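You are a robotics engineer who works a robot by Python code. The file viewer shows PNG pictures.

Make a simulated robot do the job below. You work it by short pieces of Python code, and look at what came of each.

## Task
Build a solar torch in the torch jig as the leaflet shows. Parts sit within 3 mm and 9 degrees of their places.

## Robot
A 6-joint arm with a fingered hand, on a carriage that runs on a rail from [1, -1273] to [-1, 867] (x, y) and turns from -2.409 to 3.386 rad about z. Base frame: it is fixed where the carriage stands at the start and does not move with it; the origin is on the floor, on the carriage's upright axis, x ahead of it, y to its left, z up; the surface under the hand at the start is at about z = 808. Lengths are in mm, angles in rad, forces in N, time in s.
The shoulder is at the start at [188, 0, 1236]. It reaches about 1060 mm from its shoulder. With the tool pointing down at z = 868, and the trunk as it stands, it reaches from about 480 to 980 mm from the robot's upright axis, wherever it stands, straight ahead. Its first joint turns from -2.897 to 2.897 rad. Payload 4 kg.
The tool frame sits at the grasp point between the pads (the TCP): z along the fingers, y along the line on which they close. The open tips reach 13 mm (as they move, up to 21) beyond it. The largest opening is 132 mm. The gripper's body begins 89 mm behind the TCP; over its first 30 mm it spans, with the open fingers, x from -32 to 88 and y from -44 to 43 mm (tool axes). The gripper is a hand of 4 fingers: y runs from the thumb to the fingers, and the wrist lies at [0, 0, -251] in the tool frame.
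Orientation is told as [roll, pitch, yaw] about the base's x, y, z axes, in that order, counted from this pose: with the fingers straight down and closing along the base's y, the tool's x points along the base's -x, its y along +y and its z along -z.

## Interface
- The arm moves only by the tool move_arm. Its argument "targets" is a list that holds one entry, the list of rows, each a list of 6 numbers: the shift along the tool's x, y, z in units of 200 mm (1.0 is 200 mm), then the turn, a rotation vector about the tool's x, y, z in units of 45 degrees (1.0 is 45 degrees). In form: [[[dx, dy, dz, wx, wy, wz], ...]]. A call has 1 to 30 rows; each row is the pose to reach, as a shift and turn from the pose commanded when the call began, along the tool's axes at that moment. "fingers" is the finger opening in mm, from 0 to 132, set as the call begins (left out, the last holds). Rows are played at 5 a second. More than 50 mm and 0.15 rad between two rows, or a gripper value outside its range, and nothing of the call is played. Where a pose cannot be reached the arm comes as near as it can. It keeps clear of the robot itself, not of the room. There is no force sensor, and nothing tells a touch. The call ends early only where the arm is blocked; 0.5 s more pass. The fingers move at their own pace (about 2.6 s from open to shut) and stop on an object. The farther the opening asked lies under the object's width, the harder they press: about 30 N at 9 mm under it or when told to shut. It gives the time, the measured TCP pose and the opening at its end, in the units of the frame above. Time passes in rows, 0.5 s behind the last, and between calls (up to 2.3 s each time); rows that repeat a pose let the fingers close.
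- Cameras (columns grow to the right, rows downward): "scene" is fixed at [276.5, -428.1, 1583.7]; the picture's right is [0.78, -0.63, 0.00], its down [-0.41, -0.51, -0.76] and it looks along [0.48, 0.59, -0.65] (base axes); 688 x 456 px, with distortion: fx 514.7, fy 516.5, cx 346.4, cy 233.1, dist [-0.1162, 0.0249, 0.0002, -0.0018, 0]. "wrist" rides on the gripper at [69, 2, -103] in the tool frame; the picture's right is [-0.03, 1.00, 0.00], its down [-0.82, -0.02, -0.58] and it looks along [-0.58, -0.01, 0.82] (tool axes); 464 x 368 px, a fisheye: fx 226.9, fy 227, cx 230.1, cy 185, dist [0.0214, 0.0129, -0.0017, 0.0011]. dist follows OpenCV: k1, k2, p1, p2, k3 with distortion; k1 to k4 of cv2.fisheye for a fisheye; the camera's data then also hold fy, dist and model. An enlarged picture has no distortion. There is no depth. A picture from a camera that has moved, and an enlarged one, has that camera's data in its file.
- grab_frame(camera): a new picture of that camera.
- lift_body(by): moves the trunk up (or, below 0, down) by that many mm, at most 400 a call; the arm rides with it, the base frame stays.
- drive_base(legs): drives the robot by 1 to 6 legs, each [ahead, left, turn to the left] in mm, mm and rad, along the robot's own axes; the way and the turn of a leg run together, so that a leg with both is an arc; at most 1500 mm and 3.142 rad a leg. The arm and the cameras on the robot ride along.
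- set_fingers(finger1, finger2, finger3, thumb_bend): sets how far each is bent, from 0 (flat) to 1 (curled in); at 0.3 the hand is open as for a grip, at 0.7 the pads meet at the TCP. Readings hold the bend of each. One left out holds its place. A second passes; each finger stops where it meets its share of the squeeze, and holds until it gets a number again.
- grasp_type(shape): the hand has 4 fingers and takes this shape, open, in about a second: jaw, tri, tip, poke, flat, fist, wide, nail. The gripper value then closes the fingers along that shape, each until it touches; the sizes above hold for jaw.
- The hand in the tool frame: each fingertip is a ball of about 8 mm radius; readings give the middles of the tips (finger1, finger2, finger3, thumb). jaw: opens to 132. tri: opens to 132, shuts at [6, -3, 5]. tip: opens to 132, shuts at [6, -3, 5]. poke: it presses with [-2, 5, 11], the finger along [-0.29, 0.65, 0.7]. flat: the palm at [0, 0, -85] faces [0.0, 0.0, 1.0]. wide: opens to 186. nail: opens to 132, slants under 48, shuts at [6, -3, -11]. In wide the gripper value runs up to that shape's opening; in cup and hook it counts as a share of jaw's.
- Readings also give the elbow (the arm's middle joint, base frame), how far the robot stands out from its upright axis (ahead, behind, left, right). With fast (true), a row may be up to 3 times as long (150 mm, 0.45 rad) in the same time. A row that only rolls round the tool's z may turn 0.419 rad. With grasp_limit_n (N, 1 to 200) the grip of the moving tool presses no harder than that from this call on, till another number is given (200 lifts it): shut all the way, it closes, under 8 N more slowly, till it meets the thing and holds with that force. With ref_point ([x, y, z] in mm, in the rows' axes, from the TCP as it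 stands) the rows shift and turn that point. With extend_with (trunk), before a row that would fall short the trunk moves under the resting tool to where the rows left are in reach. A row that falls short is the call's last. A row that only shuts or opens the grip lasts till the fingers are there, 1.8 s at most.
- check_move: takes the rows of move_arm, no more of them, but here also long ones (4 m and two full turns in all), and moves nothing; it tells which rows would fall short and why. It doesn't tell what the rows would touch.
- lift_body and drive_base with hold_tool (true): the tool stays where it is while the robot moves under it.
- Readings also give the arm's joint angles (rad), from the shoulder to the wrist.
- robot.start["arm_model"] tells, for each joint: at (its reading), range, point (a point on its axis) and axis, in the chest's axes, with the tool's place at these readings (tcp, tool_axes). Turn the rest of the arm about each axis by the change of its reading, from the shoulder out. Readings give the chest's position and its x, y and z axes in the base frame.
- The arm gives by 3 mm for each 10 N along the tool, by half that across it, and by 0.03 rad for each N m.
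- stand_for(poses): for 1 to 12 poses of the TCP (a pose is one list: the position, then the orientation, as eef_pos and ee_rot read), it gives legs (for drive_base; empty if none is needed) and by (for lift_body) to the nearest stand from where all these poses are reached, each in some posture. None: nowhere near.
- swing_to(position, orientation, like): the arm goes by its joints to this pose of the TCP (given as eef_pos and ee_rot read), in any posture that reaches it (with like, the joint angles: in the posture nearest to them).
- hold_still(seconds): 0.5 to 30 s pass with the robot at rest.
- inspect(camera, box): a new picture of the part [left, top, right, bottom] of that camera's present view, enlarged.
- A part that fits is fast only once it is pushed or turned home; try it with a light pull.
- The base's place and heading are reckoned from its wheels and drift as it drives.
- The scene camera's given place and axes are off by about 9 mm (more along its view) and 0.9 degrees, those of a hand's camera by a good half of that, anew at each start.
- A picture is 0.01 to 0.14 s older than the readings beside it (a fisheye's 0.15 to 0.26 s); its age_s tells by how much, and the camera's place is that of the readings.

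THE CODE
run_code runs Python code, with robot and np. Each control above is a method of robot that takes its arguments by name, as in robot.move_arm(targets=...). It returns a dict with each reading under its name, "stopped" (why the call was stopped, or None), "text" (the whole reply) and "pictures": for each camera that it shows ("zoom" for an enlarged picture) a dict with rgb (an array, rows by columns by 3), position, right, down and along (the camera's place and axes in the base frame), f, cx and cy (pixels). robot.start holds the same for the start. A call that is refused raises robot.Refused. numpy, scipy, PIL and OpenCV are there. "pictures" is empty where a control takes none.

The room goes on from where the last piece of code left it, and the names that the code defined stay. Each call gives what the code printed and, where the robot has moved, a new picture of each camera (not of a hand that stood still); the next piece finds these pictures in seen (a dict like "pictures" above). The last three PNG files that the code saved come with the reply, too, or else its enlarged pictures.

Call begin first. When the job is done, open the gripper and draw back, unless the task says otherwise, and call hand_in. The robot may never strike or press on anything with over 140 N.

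Request:
begin()

```text
The code runs in /workdir/runs/start0.
time_s: 0.0
eef_pos: [737.3, -314.0, 1132.6]
ee_rot: [0.0, 0.001, 0.001]
opening: 131.7
shape: jaw
bend: [0.3, 0.3, 0.3, 0.3]
fingertips: [[17.7, 73.9, 4.4], [-18.8, 73.8, 5.6], [-17.8, -73.9, 5.7], [17.5, -73.7, 5.3]]
joint angles: [0.518, 0.661, 0.0, 1.463, 0.0, 1.019, -2.089]
elbow: [439.9, -142.5, 1545.8]
trunk travel left (down, up): [-551.0, 78.0]
robot x, y, heading: [-1.2, -1.2, 0.002]
stands out: [798.0, 300.0, 1097.0, 1503.0]
chest position: [186.8, -1.4, 1236.2]
chest axes: [[1.0, 0.0, 0.0], [0.0, 1.0, 0.0], [0.0, 0.0, 1.0]]
at 0 s; pictures: scene, wrist
```

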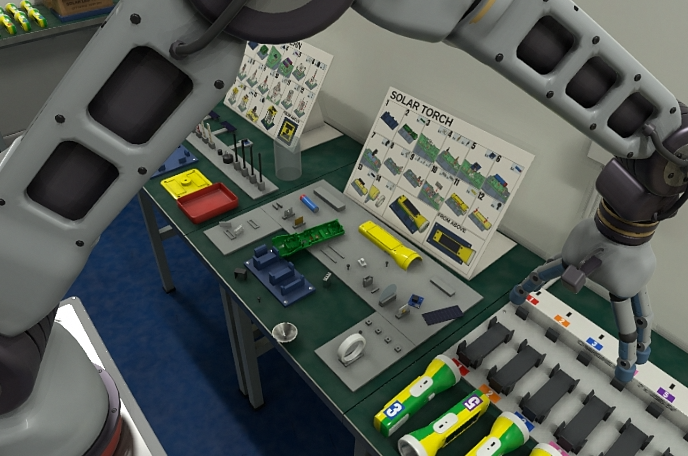

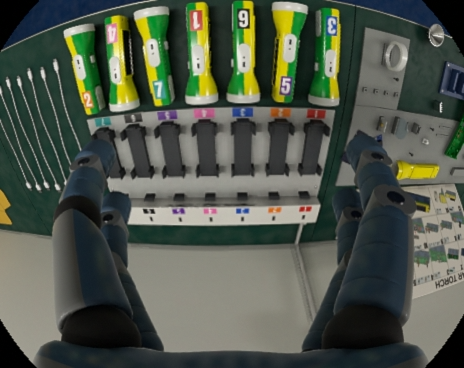

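```python
from PIL import Image
import cv2, json
print({k:v for k,v in robot.start.items() if k not in ('pictures',)})
for k,p in robot.start['pictures'].items():
    print(k,{a:b for a,b in p.items() if a!='rgb'})
r=robot.inspect(camera='scene',box=[340,80,540,280])
r=robot.inspect(camera='scene',box=[200,170,490,395])
```

```text
{'stopped': None, 'text': 'time_s: 0.0\neef_pos: [737.3, -314.0, 1132.6]\nee_rot: [0.0, 0.001, 0.001]\nopening: 131.7\nshape: jaw\nbend: [0.3, 0.3, 0.3, 0.3]\nfingertips: [[17.7, 73.9, 4.4], [-18.8, 73.8, 5.6], [-17.8, -73.9, 5.7], [17.5, -73.7, 5.3]]\njoint angles: [0.518, 0.661, 0.0, 1.463, 0.0, 1.019, -2.089]\nelbow: [439.9, -142.5, 1545.8]\ntrunk travel left (down, up): [-551.0, 78.0]\nrobot x, y, heading: [-1.2, -1.2, 0.002]\nstands out: [798.0, 300.0, 1097.0, 1503.0]\nchest position: [186.8, -1.4, 1236.2]\nchest axes: [[1.0, 0.0, 0.0], [0.0, 1.0, 0.0], [0.0, 0.0, 1.0]]', 'time_s': 0.0, 'eef_pos': [737.3, -314.0, 1132.6], 'ee_rot': [0.0, 0.001, 0.001], 'opening': 131.7, 'shape': 'jaw', 'bend': [0.3, 0.3, 0.3, 0.3], 'fingertips': [[17.7, 73.9, 4.4], [-18.8, 73.8, 5.6], [-17.8, -73.9, 5.7], [17.5, -73.7, 5.3]], 'joint angles': [0.518, 0.661, 0.0, 1.463, 0.0, 1.019, -2.089], 'elbow': [439.9, -142.5, 1545.8], 'trunk travel left (down, up)': [-551.0, 78.0], 'robot x, y, heading': [-1.2, -1.2, 0.002], 'stands out': [798.0, 300.0, 1097.0, 1503.0], 'chest position': [186.8, -1.4, 1236.2], 'chest axes': [[1.0, 0.0, 0.0], [0.0, 1.0, 0.0], [0.0, 0.0, 1.0]], 'arm_model': {'at': [0.51819, 0.66061, 0.0, 1.46189, -0.00017, 1.0191, -2.08898], 'range': [[-2.86234, 2.86234], [-1.46608, 2.05949], [0.0, 0.0], [0.03491, 2.56563], [-2.86234, 2.86234], [-2.00713, 2.00713], [-3.00197, 3.00197]], 'point': [[0.0, 0.0, -162.5], [0.0, 0.0, 0.0], [67.8, -38.7, 100.4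], [253.5, -144.5, 310.2], [360.7, -205.7, 281.2], [549.9, -313.5, 147.2], [549.9, -313.5, 77.2]], 'axis': [[0.0, 0.0, -1.0], [0.4953, 0.8687, 0.0], [0.0, 0.0, 0.0], [0.4953, 0.8687, 0.0], [0.7398, -0.4218, -0.5242], [0.4953, 0.8687, -0.0001], [-0.0001, 0.0, -1.0]], 'slides': [False, False, False, False, False, False, False], 'tcp': [549.9, -313.5, -104.1], 'tool_axes': [[-1.0, -0.0001, 0.0001], [-0.0001, 1.0, 0.0], [-0.0001, 0.0, -1.0]]}}
scene {'position': array([ 276.5, -428.1, 1583.7]), 'right': array([ 0.7753, -0.6316,  0.    ]), 'down': array([-0.4126, -0.5064, -0.7571]), 'along': array([ 0.4783,  0.587 , -0.6532]), 'f': 514.7, 'cx': 346.4, 'cy': 233.1, 'fy': 516.5, 'dist': array([-0.1162,  0.0249,  0.0002, -0.0018,  0.    ]), 'model': 'radial', 'age_s': 0.028}
wrist {'position': array([ 667.2, -312.5, 1236.4]), 'right': array([0.0266, 0.9997, 0.0012]), 'down': array([ 0.8157, -0.0223,  0.578 ]), 'along': array([ 0.5778, -0.0144, -0.816 ]), 'f': 226.9, 'cx': 230.1, 'cy': 185.0, 'fy': 227.0, 'dist': array([ 0.0214,  0.0129, -0.0017,  0.0011]), 'model': 'fisheye', 'age_s': 0.196}
at 0 s; pictures: 002_zoom.png, 003_zoom.png
```

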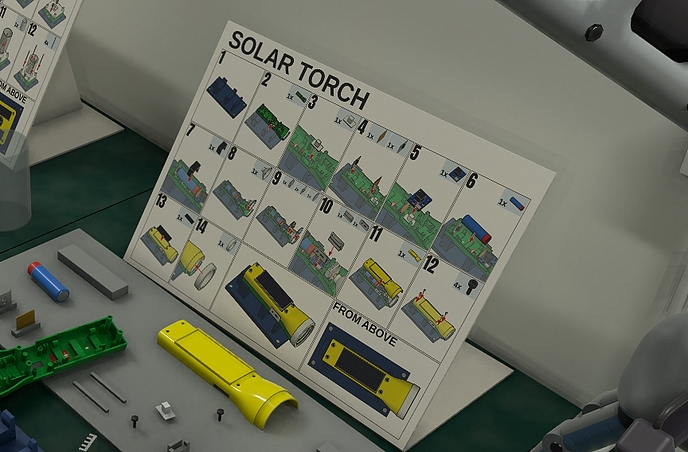

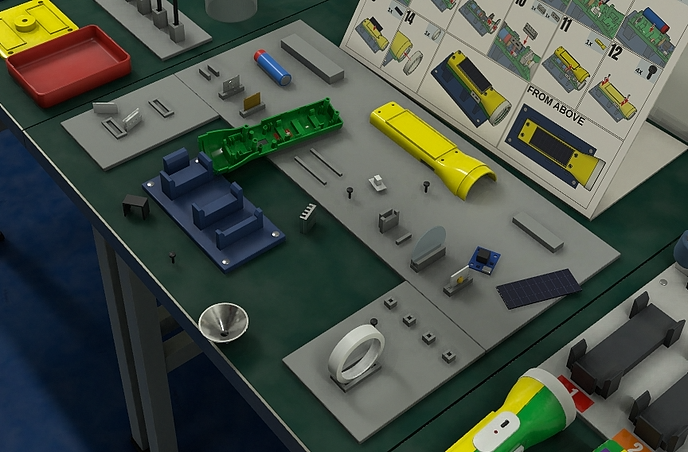

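```python
r=robot.inspect(camera='scene',box=[355,95,455,175])
r=robot.inspect(camera='scene',box=[425,125,525,205])
r=robot.inspect(camera='scene',box=[345,150,445,230])
print(r.keys()); print({a:b for a,b in r['pictures']['zoom'].items() if a!='rgb'}, r['pictures']['zoom']['rgb'].shape)
```

```text
dict_keys(['stopped', 'text', '5.63 times; it has an f, cx and cy of its own', 'pictures'])
{'position': array([ 276.5, -428.1, 1583.7]), 'right': array([ 0.7753, -0.6316,  0.    ]), 'down': array([-0.4126, -0.5064, -0.7571]), 'along': array([ 0.4783,  0.587 , -0.6532]), 'f': 2897.6, 'cx': 67.9, 'cy': 469.7, 'age_s': 0.028} (452, 688, 3)
at 0 s; pictures: 004_zoom.png, 005_zoom.png, 006_zoom.png
```

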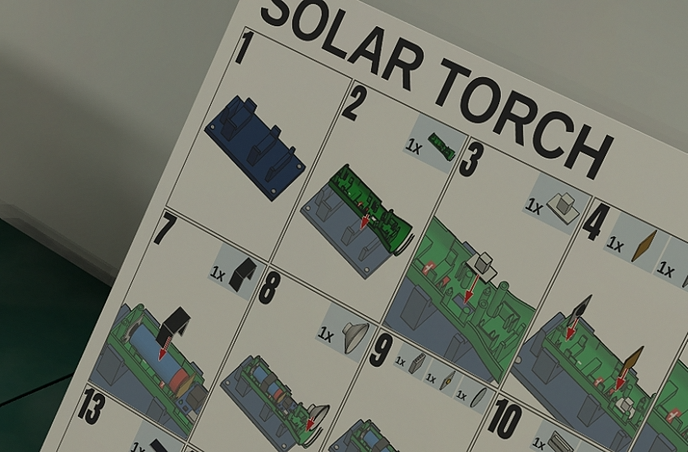

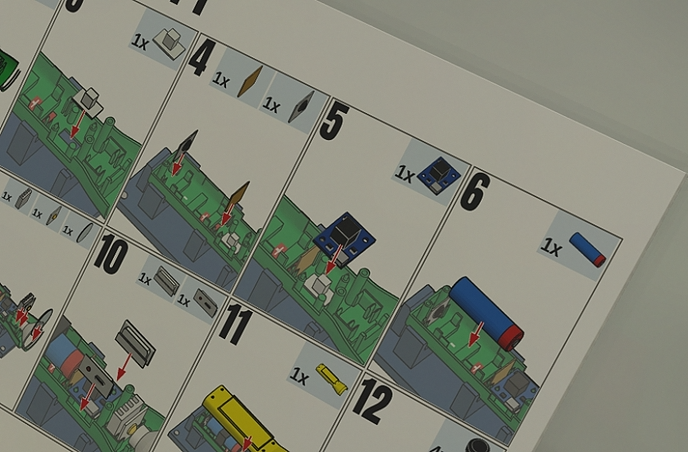

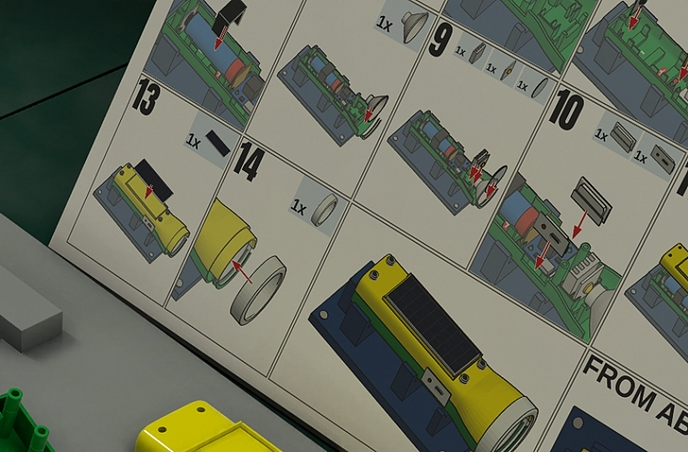

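```python
lib = r'''
import numpy as np, cv2, time
from PIL import Image, ImageDraw
from scipy.spatial.transform import Rotation as Rot
np.set_printoptions(precision=2, suppress=True, linewidth=160)
R0=np.diag([-1.,1,-1])
def rpy2R(r): return Rot.from_euler('xyz',r).as_matrix()@R0
def R2rpy(R): return Rot.from_matrix(R@R0.T).as_euler('xyz')
def ray(p,u,v):
    f=p['f']; fy=p.get('fy',f)
    if 'dist' in p:
        K=np.array([[f,0,p['cx']],[0,fy,p['cy']],[0,0,1.]])
        pt=np.array([[[u,v]]],float)
        if p['model']=='fisheye': x,y=cv2.fisheye.undistortPoints(pt,K,np.array(p['dist'],float))[0,0]
        else: x,y=cv2.undistortPoints(pt,K,np.array(p['dist'],float))[0,0]
    else: x=(u-p['cx'])/f; y=(v-p['cy'])/fy
    d=p['along']+x*p['right']+y*p['down']
    return np.array(p['position'],float), d/np.linalg.norm(d)
def onz(p,u,v,z):
    o,d=ray(p,u,v); return o+d*(z-o[2])/d[2]
def proj(p,X):
    X=np.atleast_2d(np.array(X,float))-p['position']
    c=np.stack([X@p['right'],X@p['down'],X@p['along']],1)
    f=p['f']; fy=p.get('fy',f)
    if 'dist' in p:
        K=np.array([[f,0,p['cx']],[0,fy,p['cy']],[0,0,1.]])
        if p['model']=='fisheye': o=cv2.fisheye.projectPoints(c[None],np.zeros(3),np.zeros(3),K,np.array(p['dist'],float))[0][0]
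        else: o=cv2.projectPoints(c,np.zeros(3),np.zeros(3),K,np.array(p['dist'],float))[0][:,0]
    else: o=np.stack([f*c[:,0]/c[:,2]+p['cx'],fy*c[:,1]/c[:,2]+p['cy']],1)
    return o
def tri(obs):
    A=np.zeros((3,3)); b=np.zeros(3); rs=[]
    for p,u,v in obs:
        o,d=ray(p,u,v); M=np.eye(3)-np.outer(d,d); A+=M; b+=M@o; rs.append((o,M))
    X=np.linalg.solve(A,b)
    return X,[round(float(np.linalg.norm(M@(X-o))),2) for o,M in rs]
def zoom(cam,box):
    return robot.inspect(camera=cam,box=[int(round(b)) for b in box])['pictures']['zoom']
def save(img,name):
    Image.fromarray(np.asarray(img).astype(np.uint8)).save(name)
'''
exec(lib)
sc=robot.start['pictures']['scene']
z1=zoom('scene',[200,195,314,271]); z2=zoom('scene',[225,235,339,311]); z3=zoom('scene',[355,255,469,331])
for n,(u,v) in dict(jig=(280,275),green=(308,238),yellow=(388,245),ring=(351,348),refl=(285,332),panel=(442,315),batt=(309,203),leafL=(345,195),leafR=(468,278)).items(): print(n,onz(sc,u,v,812))
```

```text
jig [648.5  249.36 812.  ]
green [763.24 307.31 812.  ]
yellow [888.1  175.08 812.  ]
ring [645.22  10.92 812.  ]
refl [572.02 117.83 812.  ]
panel [832.3  -41.51 812.  ]
batt [841.61 411.28 812.  ]
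leafL [931.07 380.78 812.  ]
leafR [948.85  -7.59 812.  ]
at 0 s; pictures: 007_zoom.png, 008_zoom.png, 009_zoom.png
```

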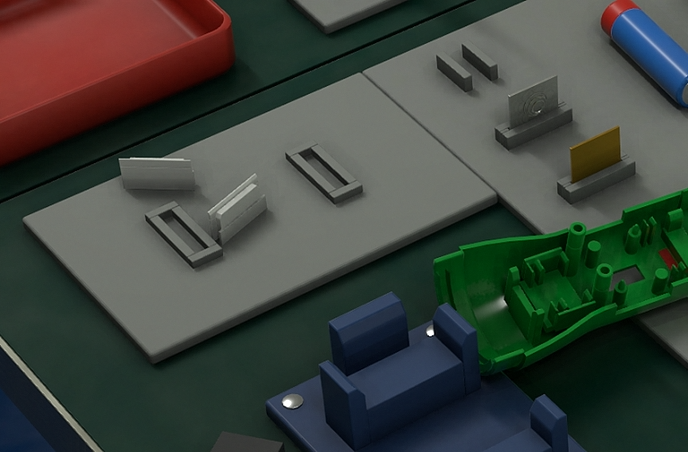

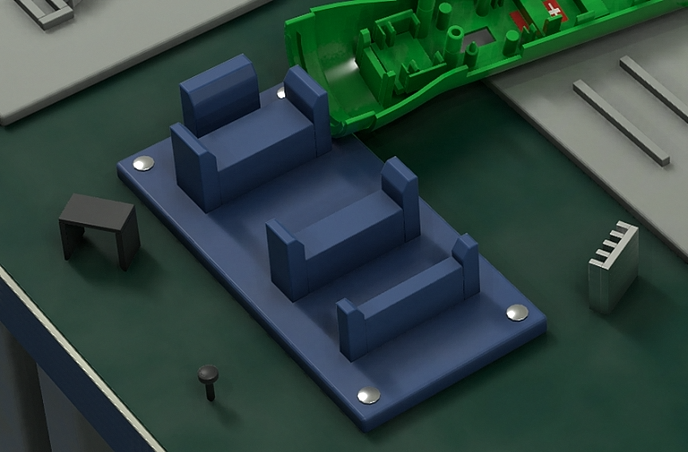

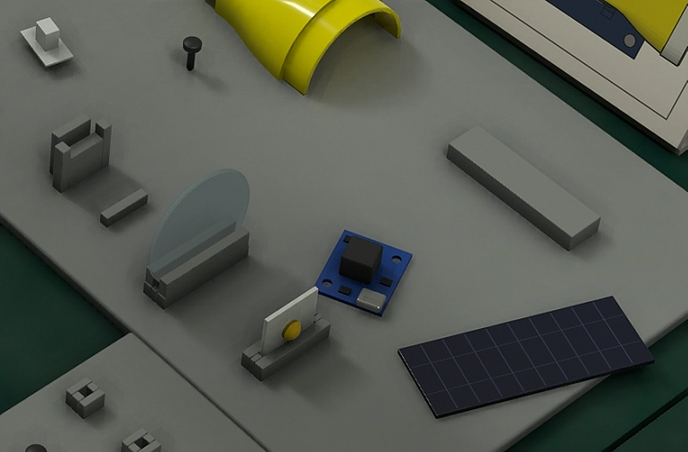

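```python
z4=zoom('scene',[265,195,379,271]); z5=zoom('scene',[320,205,434,281]); z6=zoom('scene',[265,300,415,385])
```

```text
at 0 s; pictures: 010_zoom.png, 011_zoom.png, 012_zoom.png
```

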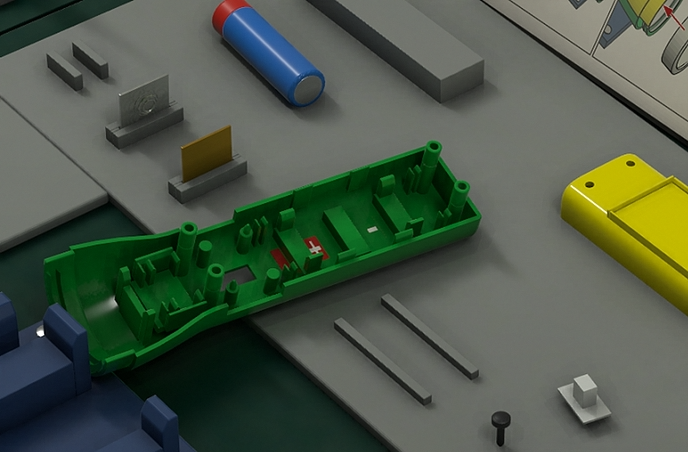

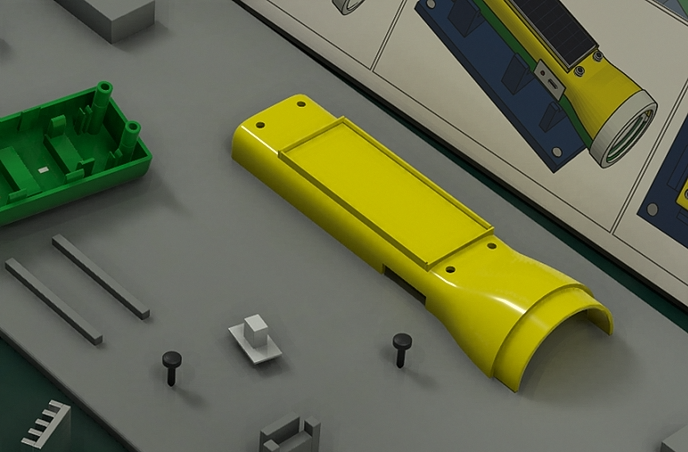

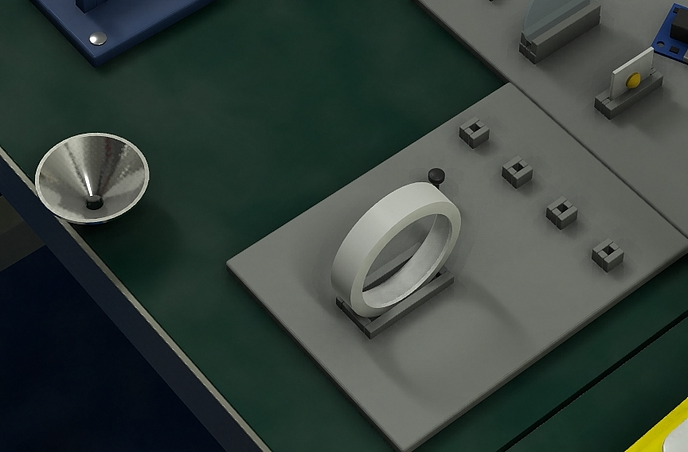

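```python
lib2=r'''
ST={}
def upd(r):
    ST['r']=r; ST['p']=np.array(r['eef_pos'],float); ST['R']=rpy2R(r['ee_rot'])
    if r.get('pictures'): ST['pics']=r['pictures']
    if r.get('stopped'): print('STOPPED:',r['stopped'])
    return r
def sync():
    ST['cp']=ST['p'].copy(); ST['cR']=ST['R'].copy()
def show():
    r=ST['r']; print('t',r['time_s'],'pos',r['eef_pos'],'rot',r['ee_rot'],'open',r['opening'],'cmd',ST['cp'],R2rpy(ST['cR']).round(3).tolist(),'j',r['joint angles'])
def rowsfor(wps,step=40,astep=0.12,p0=None,Rs=None):
    cp=ST['cp'] if p0 is None else p0; cR=ST['cR'] if Rs is None else Rs
    out=[]; a,A=cp,cR
    for b,B in wps:
        b=np.array(b,float); rv=Rot.from_matrix(A.T@B).as_rotvec()
        n=max(1,int(np.ceil(max(np.linalg.norm(b-a)/step,np.linalg.norm(rv)/astep)-1e-6)))
        for i in range(1,n+1): out.append((a+(b-a)*i/n, A@Rot.from_rotvec(rv*i/n).as_matrix()))
        a,A=b,B
    return out
def torows(poses):
    cp,cR=ST['cp'],ST['cR']
    return [[float(v) for v in list(cR.T@(p-cp)/200)+list(Rot.from_matrix(cR.T@R).as_rotvec()/(np.pi/4))] for p,R in poses]
def play(poses,**kw):
    i=0
    while i<len(poses):
        ch=[]
        for q in poses[i:i+30]:
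            if ch and np.linalg.norm(Rot.from_matrix(ST['cR'].T@q[1]).as_rotvec())>2.6: break
            ch.append(q)
        r=upd(robot.move_arm(targets=[torows(ch)],**kw)); i+=len(ch); kw.pop('fingers',None)
        ST['cp'],ST['cR']=ch[-1][0].copy(),ch[-1][1].copy()
        if r.get('stopped'):
            print(r['text']); sync(); return r
    return r
def go(p=None,R=None,step=40,astep=0.12,hold=0,**kw):
    p=ST['cp'] if p is None else np.array(p,float); R=ST['cR'] if R is None else R
    ps=rowsfor([(p,R)],step,astep); ps+= [ps[-1]]*hold
    return play(ps,**kw)
def rel(d,**kw): return go(ST['cp']+np.array(d,float),**kw)
def grip(w,n=1,**kw): return play([(ST['cp'],ST['cR'])]*n,fingers=w,**kw)
def shape(s): return upd(robot.grasp_type(shape=s))
def chk(p,R):
    r=robot.check_move(targets=[torows([(np.array(p,float),R)])]); return r['text']
def Ry(yaw,pitch=0,roll=0): return rpy2R(np.radians([roll,pitch,yaw]))
def frame(cam): return robot.grab_frame(camera=cam)['pictures'][cam]
'''
exec(lib2)
open('lib.py','w').write(lib+lib2)
upd(robot.start); sync()
r=upd(robot.drive_base(legs=[[0,200,0]])); print(r['text']); sync()
```

```text
time_s: 1.8
eef_pos: [736.6, -113.7, 1132.3]
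ee_rot: [0.0, 0.001, -0.001]
opening: 131.7
shape: jaw
bend: [0.3, 0.3, 0.3, 0.3]
fingertips: [[17.7, 73.9, 4.4], [-18.8, 73.8, 5.6], [-17.8, -73.9, 5.7], [17.5, -73.7, 5.3]]
joint angles: [0.518, 0.66, 0.0, 1.463, 0.0, 1.019, -2.089]
elbow: [440.9, 55.5, 1542.8]
trunk travel left (down, up): [-551.0, 78.0]
robot x, y, heading: [-1.1, 199.2, -0.001]
stands out: [798.0, 300.0, 898.0, 1703.0]
chest position: [187.5, 199.1, 1236.4]
chest axes: [[1.0, -0.0014, 0.0], [0.0014, 1.0, 0.0], [0.0, 0.0, 1.0]]
at 2 s; pictures: scene, wrist
```

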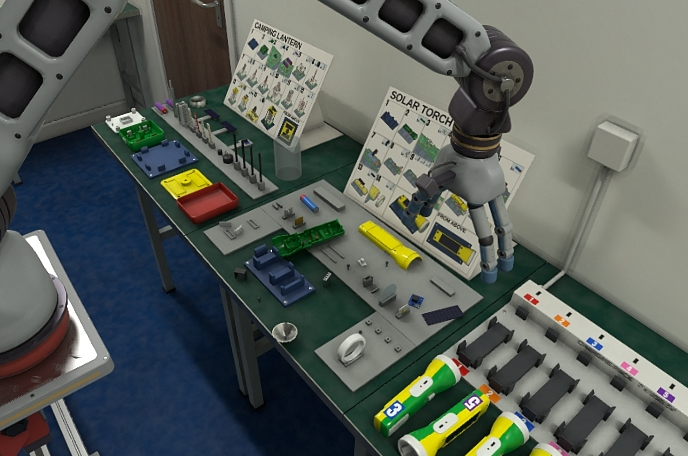

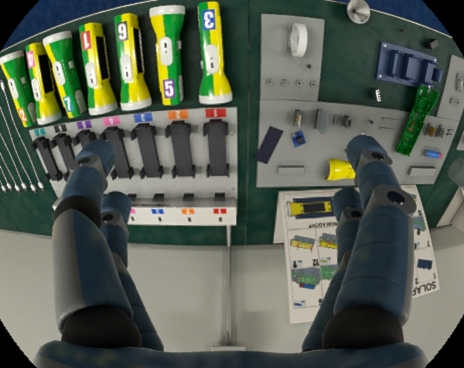

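```python
go([760,190,1100],Ry(0)); go([780,190,1020],Ry(0,-15)); show()
```

```text
t 5.5 pos [780.4, 187.9, 1019.7] rot [0.003, -0.261, -0.002] open 131.7 cmd [ 780.  190. 1020.] [-0.0, -0.262, 0.0] j [0.023, 0.639, 0.0, 1.911, 0.024, 0.332, -1.614]
at 5 s; pictures: scene, wrist
```

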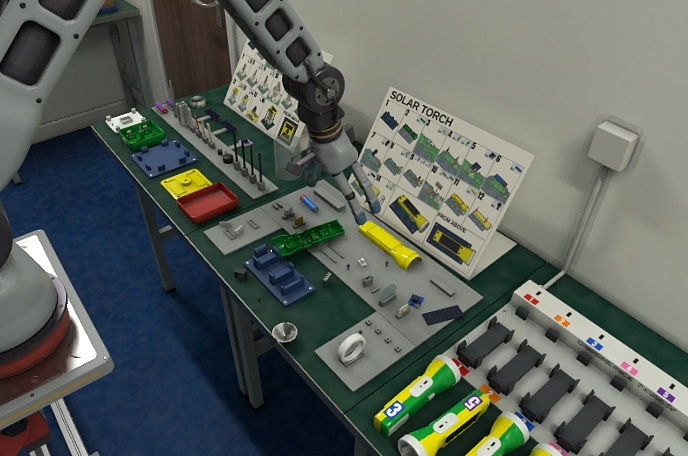

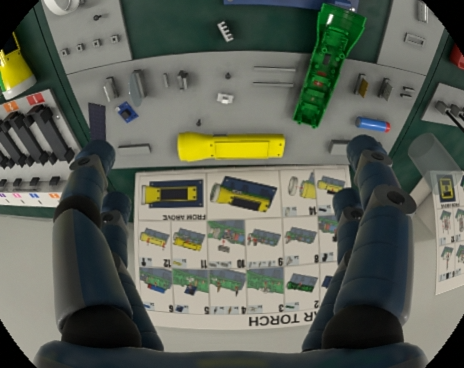

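```python
w=seen['wrist']; s=seen['scene']
print(tri([(w,133,319),(s,535,154)]), tri([(w,136,170),(s,468,279)]))
def wz(box,name,rot=True):
    z=zoom('wrist',box); im=z['rgb'][::-1,::-1] if rot else z['rgb']; save(im,name); return z
a=wz([205,255,285,318],'a.png'); b=wz([135,255,215,318],'b.png'); c=wz([205,210,285,273],'c.png'); print(a['rgb'].shape,a['f'])
```

```text
(array([1099.14,   -1.13, 1062.74]), [7.26, 7.26]) (array([971.04,   0.71, 804.96]), [13.9, 13.9])
(464, 464, 3) 1156.4
at 5 s; pictures: a.png, b.png, c.png
```

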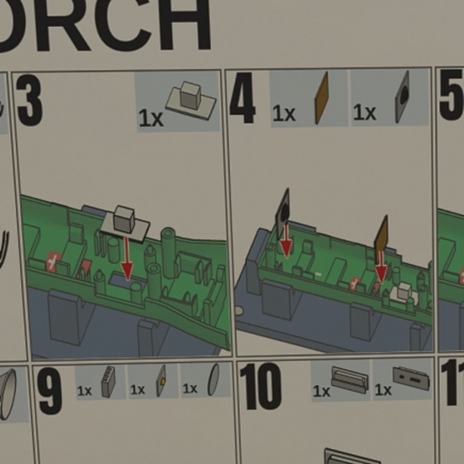

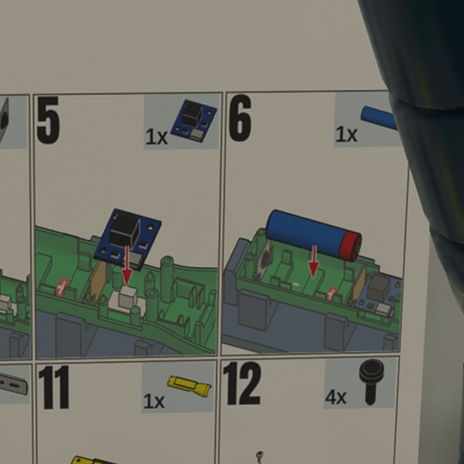

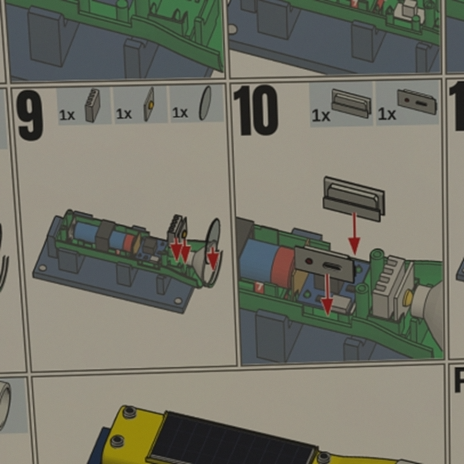

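```python
go([950,200,1040],Ry(0,-15)); show()
```

```text
t 6.9 pos [951.0, 198.7, 1039.9] rot [0.002, -0.255, -0.002] open 131.7 cmd [ 950.  200. 1040.] [-0.0, -0.262, 0.0] j [0.0, 0.929, 0.0, 1.23, 0.003, 0.724, -1.573]
at 7 s; pictures: scene, wrist
```

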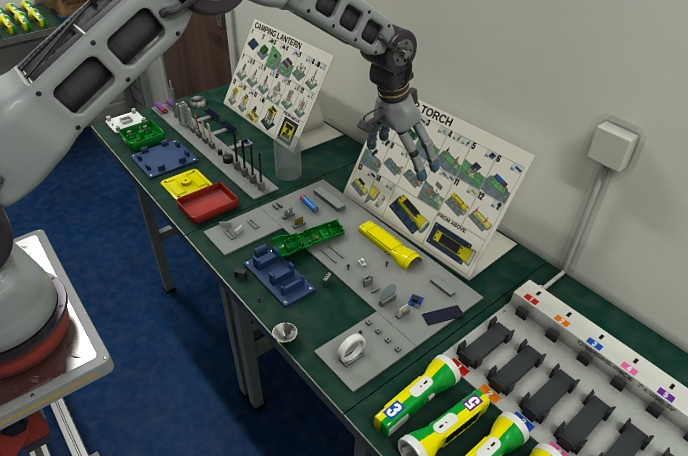

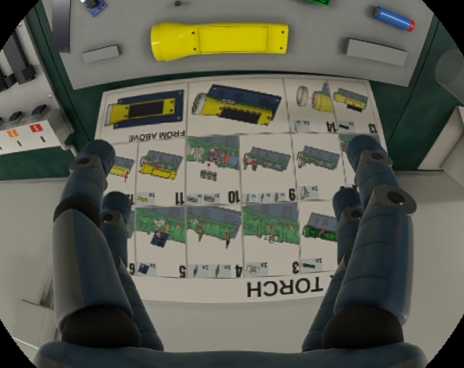

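```python
def wzs(cs,name,half=38,rot=True,cols=None,sc=1):
    ims=[];zs=[]
    for (u,v) in cs:
        z=zoom('wrist',[u-half,v-half,u+half,v+half]); zs.append(z); ims.append(z['rgb'][::-1,::-1] if rot else z['rgb'])
    cols=cols or len(ims)
    while len(ims)%cols: ims.append(np.zeros_like(ims[0]))
    im=np.vstack([np.hstack(ims[i:i+cols]) for i in range(0,len(ims),cols)])
    if sc!=1: im=cv2.resize(im,None,fx=sc,fy=sc,interpolation=cv2.INTER_CUBIC)
    save(im,name); return zs
_=wzs([(272,238),(215,240),(160,240)],'a.png'); _=wzs([(315,167),(265,168),(213,170)],'b.png'); _=wzs([(320,108),(235,108),(150,112)],'c.png',half=48)
```

```text
at 7 s; pictures: a.png, b.png, c.png
```

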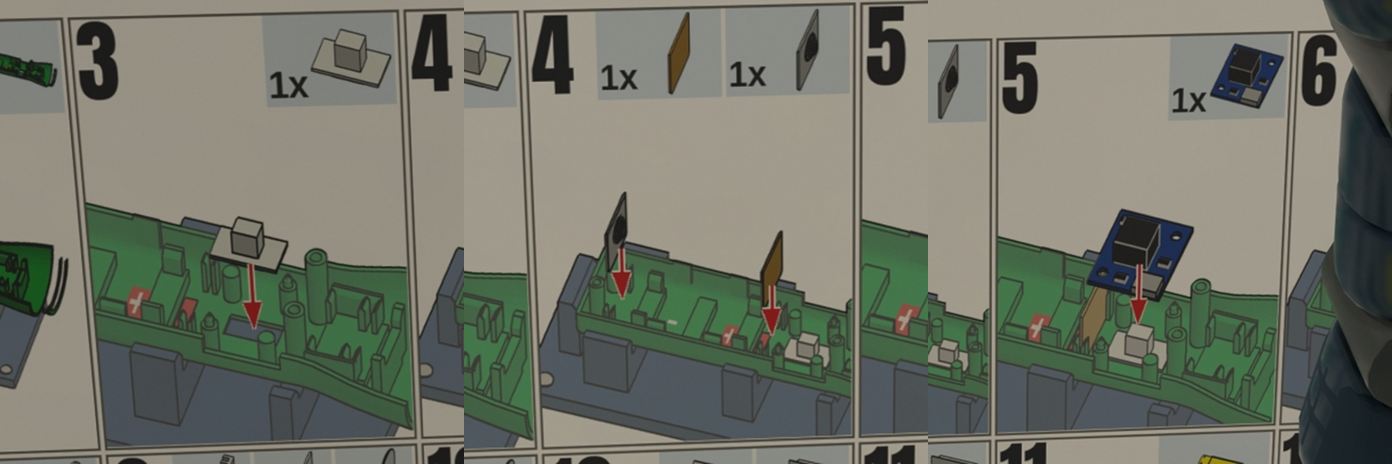

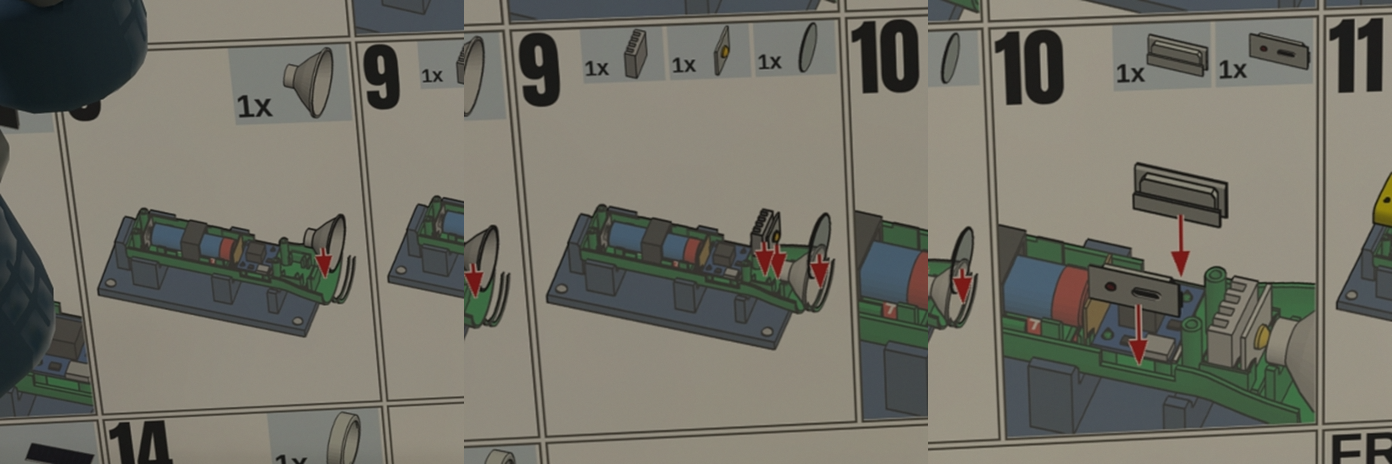

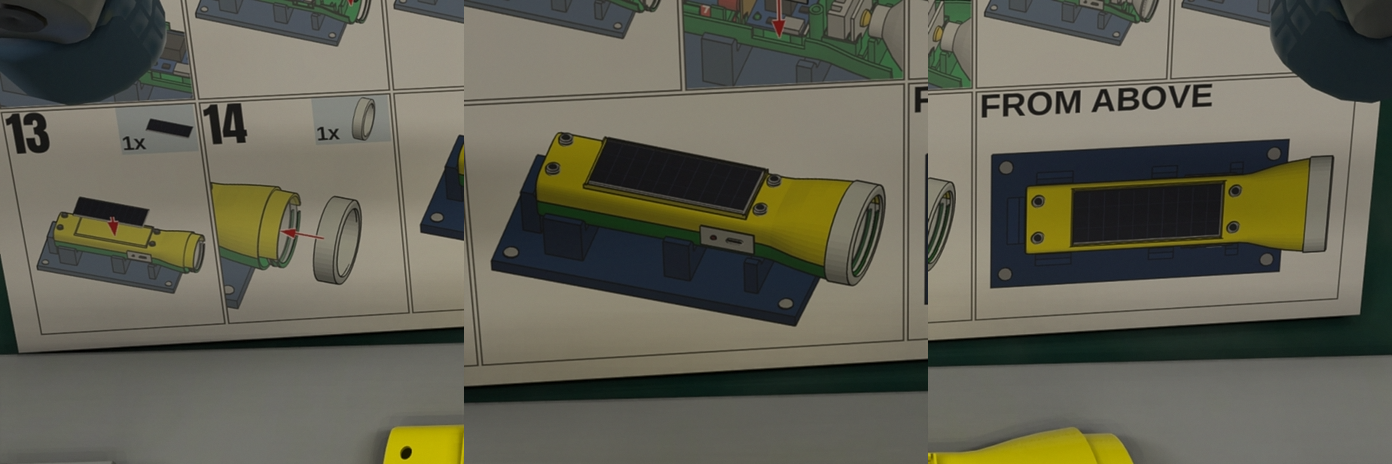

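```python
go([950,320,1030]); _=wzs([(230,245),(285,172),(230,172)],'a.png')
go([950,60,1030]); _=wzs([(232,248),(285,175),(232,175)],'b.png')
go([780,150,1030],Ry(0,0)); show()
```

```text
t 11.4 pos [779.5, 149.2, 1030.1] rot [-0.002, -0.003, 0.0] open 131.7 cmd [ 780.  150. 1030.] [0.0, 0.0, -0.0] j [0.086, 0.716, 0.0, 1.676, -0.003, 0.749, -1.655]
at 11 s; pictures: scene, wrist, a.png, b.png
```

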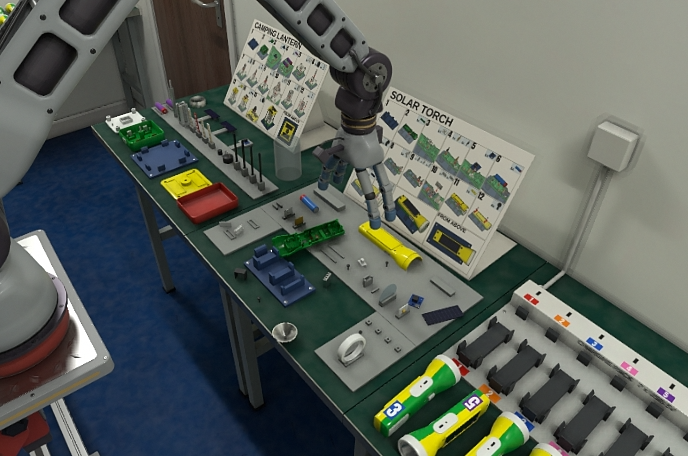

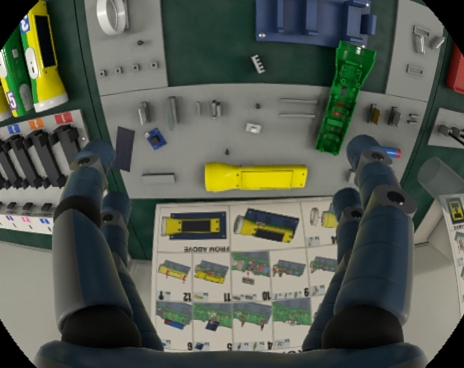

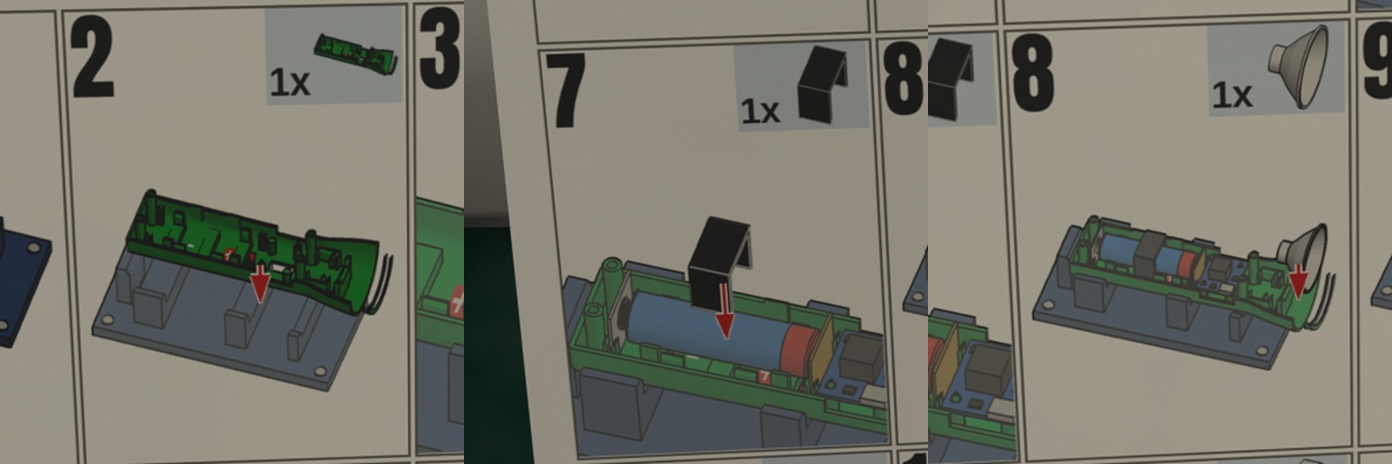

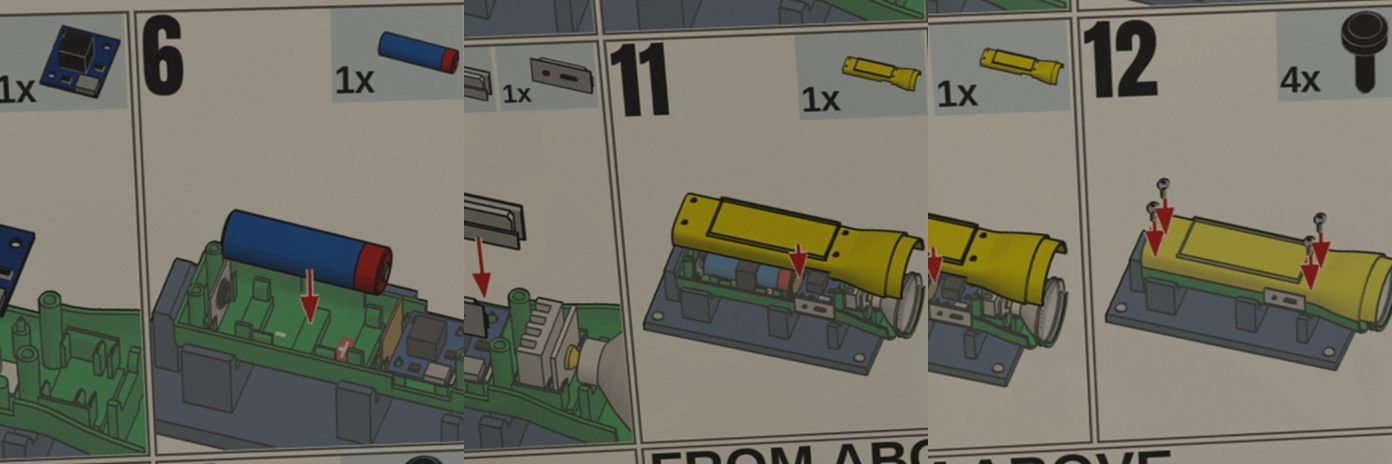

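```python
t=time.time(); w=frame('wrist'); t1=time.time(); z=zoom('wrist',[60,10,200,150]); t2=time.time(); print(t1-t,t2-t1)
for p in (w,z): print({a:b.tolist() if hasattr(b,'tolist') else b for a,b in p.items() if a!='rgb'})
def camR(p): return np.stack([p['right'],p['down'],p['along']],1)
print(ST['R'].T@(w['position']-ST['p']), (ST['R'].T@camR(w)).round(4).tolist())
for i in range(3):
    r=upd(robot.hold_still(seconds=0.5)); w=frame('wrist'); print(r['eef_pos'],r['ee_rot'],w['position'],ST['R'].T@(w['position']-ST['p']))
save(z['rgb'],'a.png')
```

```text
0.8483874797821045 0.5944538116455078
{'position': [708.9, 149.9, 1135.4], 'right': [0.0255, 0.9997, -0.0022], 'down': [0.8159, -0.0195, 0.5778], 'along': [0.5776, -0.0166, -0.8162], 'f': 226.9, 'cx': 230.1, 'cy': 185.0, 'fy': 227.0, 'dist': [0.0214, 0.0129, -0.0017, 0.0011], 'model': 'fisheye', 'age_s': 0.192}
{'position': [708.9, 149.9, 1135.4], 'right': [0.0255, 0.9997, -0.0022], 'down': [0.8159, -0.0195, 0.5778], 'along': [0.5776, -0.0166, -0.8162], 'f': 439.5, 'cx': 520.3, 'cy': 532.6, 'age_s': 0.192}
[  70.28    0.49 -105.51] [[-0.0255, -0.8176, -0.5751], [0.9997, -0.0207, -0.015], [0.0003, -0.5753, 0.818]]
[779.8, 148.9, 1030.2] [-0.002, 0.003, -0.002] [ 711.3  149.6 1135.8] [  68.82    0.35 -105.39]
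[779.8, 148.9, 1030.2] [-0.002, 0.003, -0.002] [ 711.4  149.6 1135.8] [  68.72    0.35 -105.4 ]
[779.8, 148.9, 1030.2] [-0.002, 0.003, -0.002] [ 711.4  149.6 1135.8] [  68.72    0.35 -105.4 ]
at 13 s; pictures: scene, wrist, a.png
```

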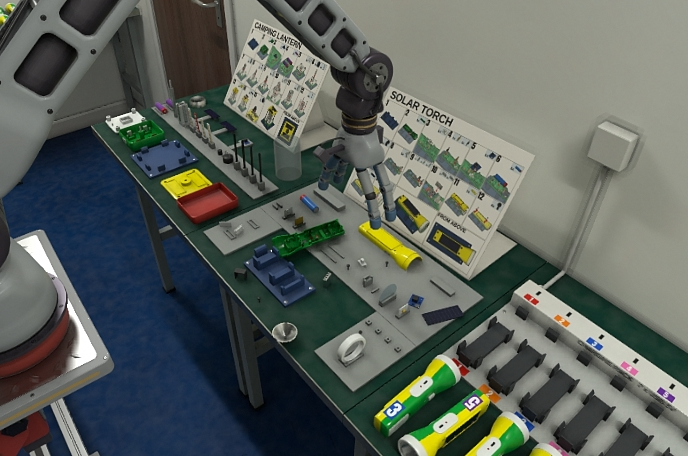

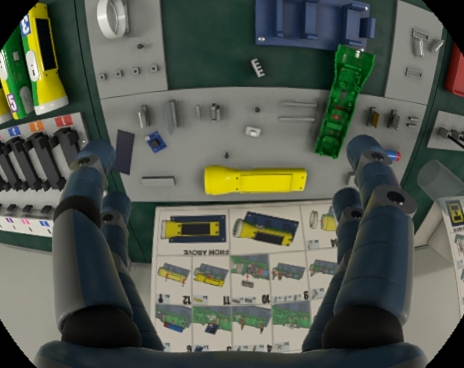

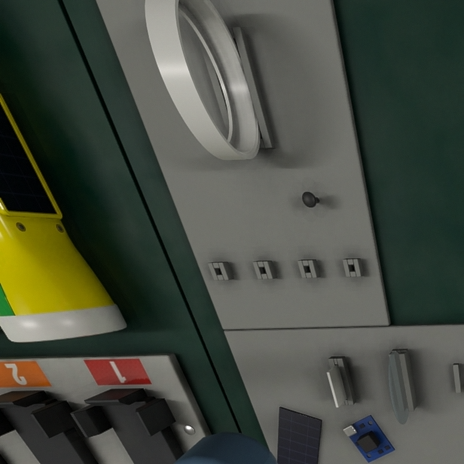

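```python
lib3=r'''
import pickle
def camR(p):
    M=np.stack([p['right'],p['down'],p['along']],1).astype(float); U,_,V=np.linalg.svd(M); return U@V
def settle(s=0.8): return upd(robot.hold_still(seconds=s))
def view(boxes=None,cam='wrist',st=0.8):
    if st: settle(st)
    w=frame(cam)
    v=dict(cam=cam,full=w,C0=np.array(w['position'],float),R0=camR(w),tiles=[],p=ST['p'].copy(),R=ST['R'].copy(),cp=ST['cp'].copy(),cR=ST['cR'].copy(),r={k:x for k,x in ST['r'].items() if k not in('pictures','text')})
    for b in boxes or []: v['tiles'].append(zoom(cam,b))
    correct(v); return v
HE=dict(wrist=np.zeros(6),scene=np.zeros(6))
def correct(v):
    h=HE[v['cam']]; v['C']=v['C0']+v['R0']@h[:3]; v['Rc']=v['R0']@Rot.from_rotvec(h[3:]).as_matrix()
def fullpx(v,c):
    w=v['full']; x=c[...,0]; y=c[...,1]; z=c[...,2]; k=w['dist']
    if w['model']=='fisheye':
        r=np.hypot(x,y)+1e-12; th=np.arctan2(r,z); td=th*(1+k[0]*th**2+k[1]*th**4+k[2]*th**6+k[3]*th**8)
        return w['f']*td*x/r+w['cx'], w['fy']*td*y/r+w['cy']
    x=x/z; y=y/z; r2=x*x+y*y; g=1+k[0]*r2+k[1]*r2*r2+k[4]*r2**3
    return w['f']*(x*g+2*k[2]*x*y+k[3]*(r2+2*x*x))+w['cx'], w['fy']*(y*g+k[2]*(r2+2*y*y)+2*k[3]*x*y)+w['cy']
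def sample(v,X,usefull=True):
    c=(X-v['C'])@v['Rc']; out=np.zeros(X.shape[:2]+(3,),np.uint8); m=np.zeros(X.shape[:2],bool)
    if usefull:
        u,w=fullpx(v,c); out=cv2.remap(v['full']['rgb'],u.astype(np.float32),w.astype(np.float32),cv2.INTER_CUBIC)
    zz=np.maximum(c[...,2],1e-3)
    for t in v['tiles']:
        u=t['f']*c[...,0]/zz+t['cx']; w=t['f']*c[...,1]/zz+t['cy']; H,W=t['rgb'].shape[:2]
        ok=(c[...,2]>1)&(u>1)&(w>1)&(u<W-2)&(w<H-2)
        if ok.any():
            im=cv2.remap(t['rgb'],np.clip(u,-5,2000).astype(np.float32),np.clip(w,-5,2000).astype(np.float32),cv2.INTER_CUBIC); out[ok]=im[ok]; m|=ok
    return out,m
def planepts(o,a,b,res,W,H):
    u,w=np.meshgrid(np.arange(W)-(W-1)/2,np.arange(H)-(H-1)/2)
    return np.array(o,float)+res*(u[...,None]*np.array(a,float)+w[...,None]*np.array(b,float))
GRID=[[u-48,v-48,u+48,v+48] for (u,v) in [(140,52),(230,52),(320,52),(150,135),(230,135),(310,135),(185,215),(275,215)]]
'''
exec(lib3); open('lib.py','a').write(lib3)
V=[]
t=time.time()
for p,a in [((780,150,1000),(0,0,0)),((780,250,960),(0,-15,0)),((800,200,1000),(35,0,0)),((720,100,960),(60,10,0)),((650,200,960),(0,15,0)),((700,300,960),(-45,5,0))]:
    go(p,Ry(*a)); V.append(view(GRID)); v=V[-1]; print(v['p']-v['cp'],Rot.from_matrix(v['cR'].T@v['R']).as_rotvec()*1000, v['R'].T@(v['C0']-v['p']), Rot.from_matrix(v['R'].T@v['R0']).as_rotvec()*1000)
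print(time.time()-t)
```

```text
[-0.1 -1.7 -0.3] [2. 3. 2.] [  69.72   -0.75 -105.29] [-478.96 -488.89 1540.01]
[ 0.7 -2.1  1.8] [0.51 2.8  1.93] [  69.97    1.71 -104.51] [-476.81 -492.79 1539.71]
[ 2.9 -2.1 -0.9] [ 1.   -4.    1.87] [  70.95    4.19 -106.09] [-479.94 -488.23 1542.52]
[ 0.2 -0.1 -0.1] [ 3.14 -2.53 -0.79] [  70.02    0.87 -103.75] [-478.25 -491.65 1541.66]
[-0.8 -1.3 -0.5] [ 3.78  0.2  -2.9 ] [  69.7     0.81 -103.58] [-479.13 -489.4  1542.8 ]
[ 0.8 -0.5 -0.5] [ 2.3   2.73 -3.39] [  68.14    0.34 -104.4 ] [-478.76 -491.25 1543.53]
47.350709199905396
at 26 s; pictures: scene, wrist, 114_zoom.png, 115_zoom.png, 116_zoom.png
```

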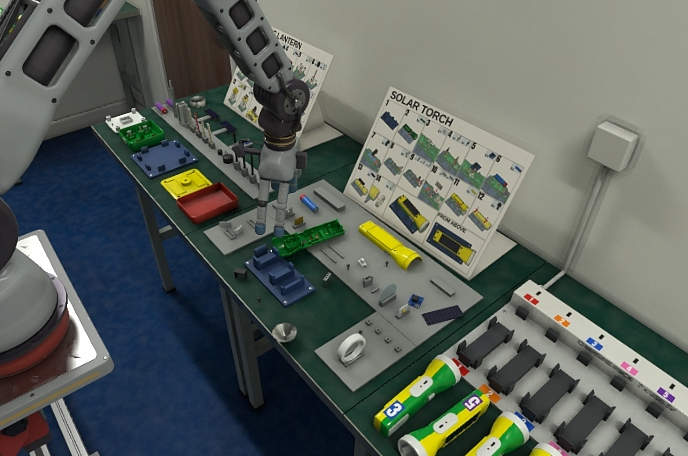

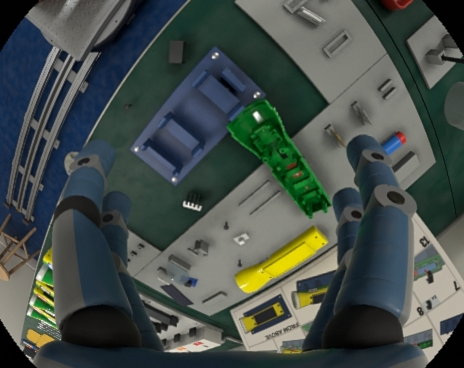

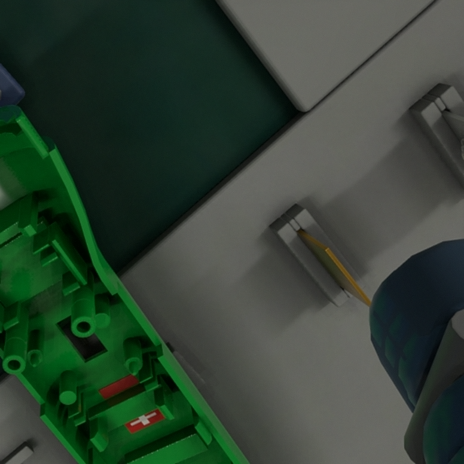

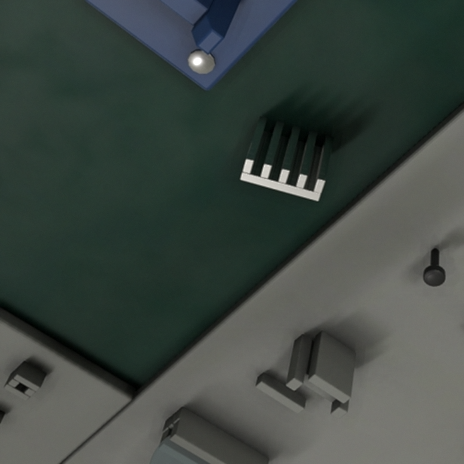

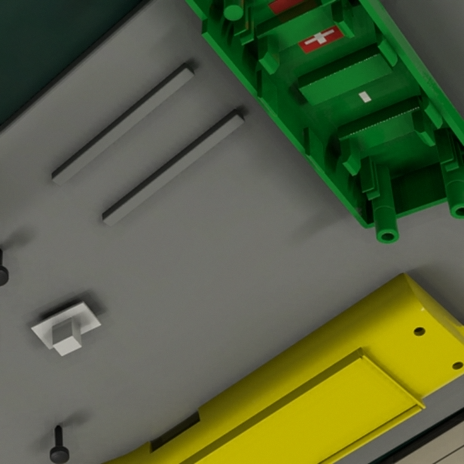

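```python
for p,a in [((660,300,980),(-90,0,0)),((780,330,960),(-90,0,10)),((800,150,980),(-90,0,-10)),((780,100,980),(-135,0,0)),((800,280,960),(-180,0,0)),((720,220,960),(-180,-15,0)),((740,60,960),(-225,0,0)),((740,200,1000),(-135,0,0)),((680,130,950),(-90,0,0))]:
    go(p,Ry(*a)); V.append(view(GRID)); v=V[-1]; print(v['p']-v['cp'],Rot.from_matrix(v['cR'].T@v['R']).as_rotvec()*1000, v['R'].T@(v['C0']-v['p']), Rot.from_matrix(v['R'].T@v['R0']).as_rotvec()*1000)
def top(v,c=(740,200),z=812,res=0.5,W=1000,H=800,usefull=True):
    return sample(v,planepts([c[0],c[1],z],[0,-1,0],[-1,0,0],res,W,H),usefull)
save(np.hstack([top(V[i],res=0.8,W=640,H=560)[0] for i in (0,10)]),'a.png')
```

```text
[ 1.  -1.6 -0.3] [-0.99  3.   -6.79] [  68.51    0.67 -104.79] [-479.56 -491.28 1543.23]
[ 2.1 -1.4  1.3] [-0.47 -2.99 -0.32] [  68.09   -0.19 -103.52] [-476.71 -490.55 1542.42]
[ 0.4 -0.5  0.1] [-4.53 -2.11 -0.44] [  67.28    1.5  -103.28] [-477.06 -490.1  1540.68]
[ 1.  -2.3 -0.2] [ 0.    3.   -1.19] [  68.69    2.84 -103.99] [-476.66 -489.97 1543.11]
[ 0.4 -2.3 -0.6] [-5.    1.99  4.6 ] [  70.61    1.1  -104.85] [-479.79 -491.26 1539.28]
[ 1.4 -1.   0.3] [-1.59  4.8   1.54] [  68.68    3.76 -104.17] [-478.31 -492.56 1539.99]
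[ 2.1 -1.2 -0.9] [-0.01 -3.   -3.81] [  68.61    2.74 -106.11] [-477.02 -492.07 1540.6 ]
[ 1.8 -2.8  0.1] [ 0.01 -5.    2.81] [  68.64   -0.05 -103.64] [-477.07 -489.17 1538.07]
[ 0.8 -1.5  0. ] [-3.  -0.   0.2] [  69.     0.1 -105.2] [-477.04 -491.13 1541.07]
at 49 s; pictures: scene, wrist, a.png
```

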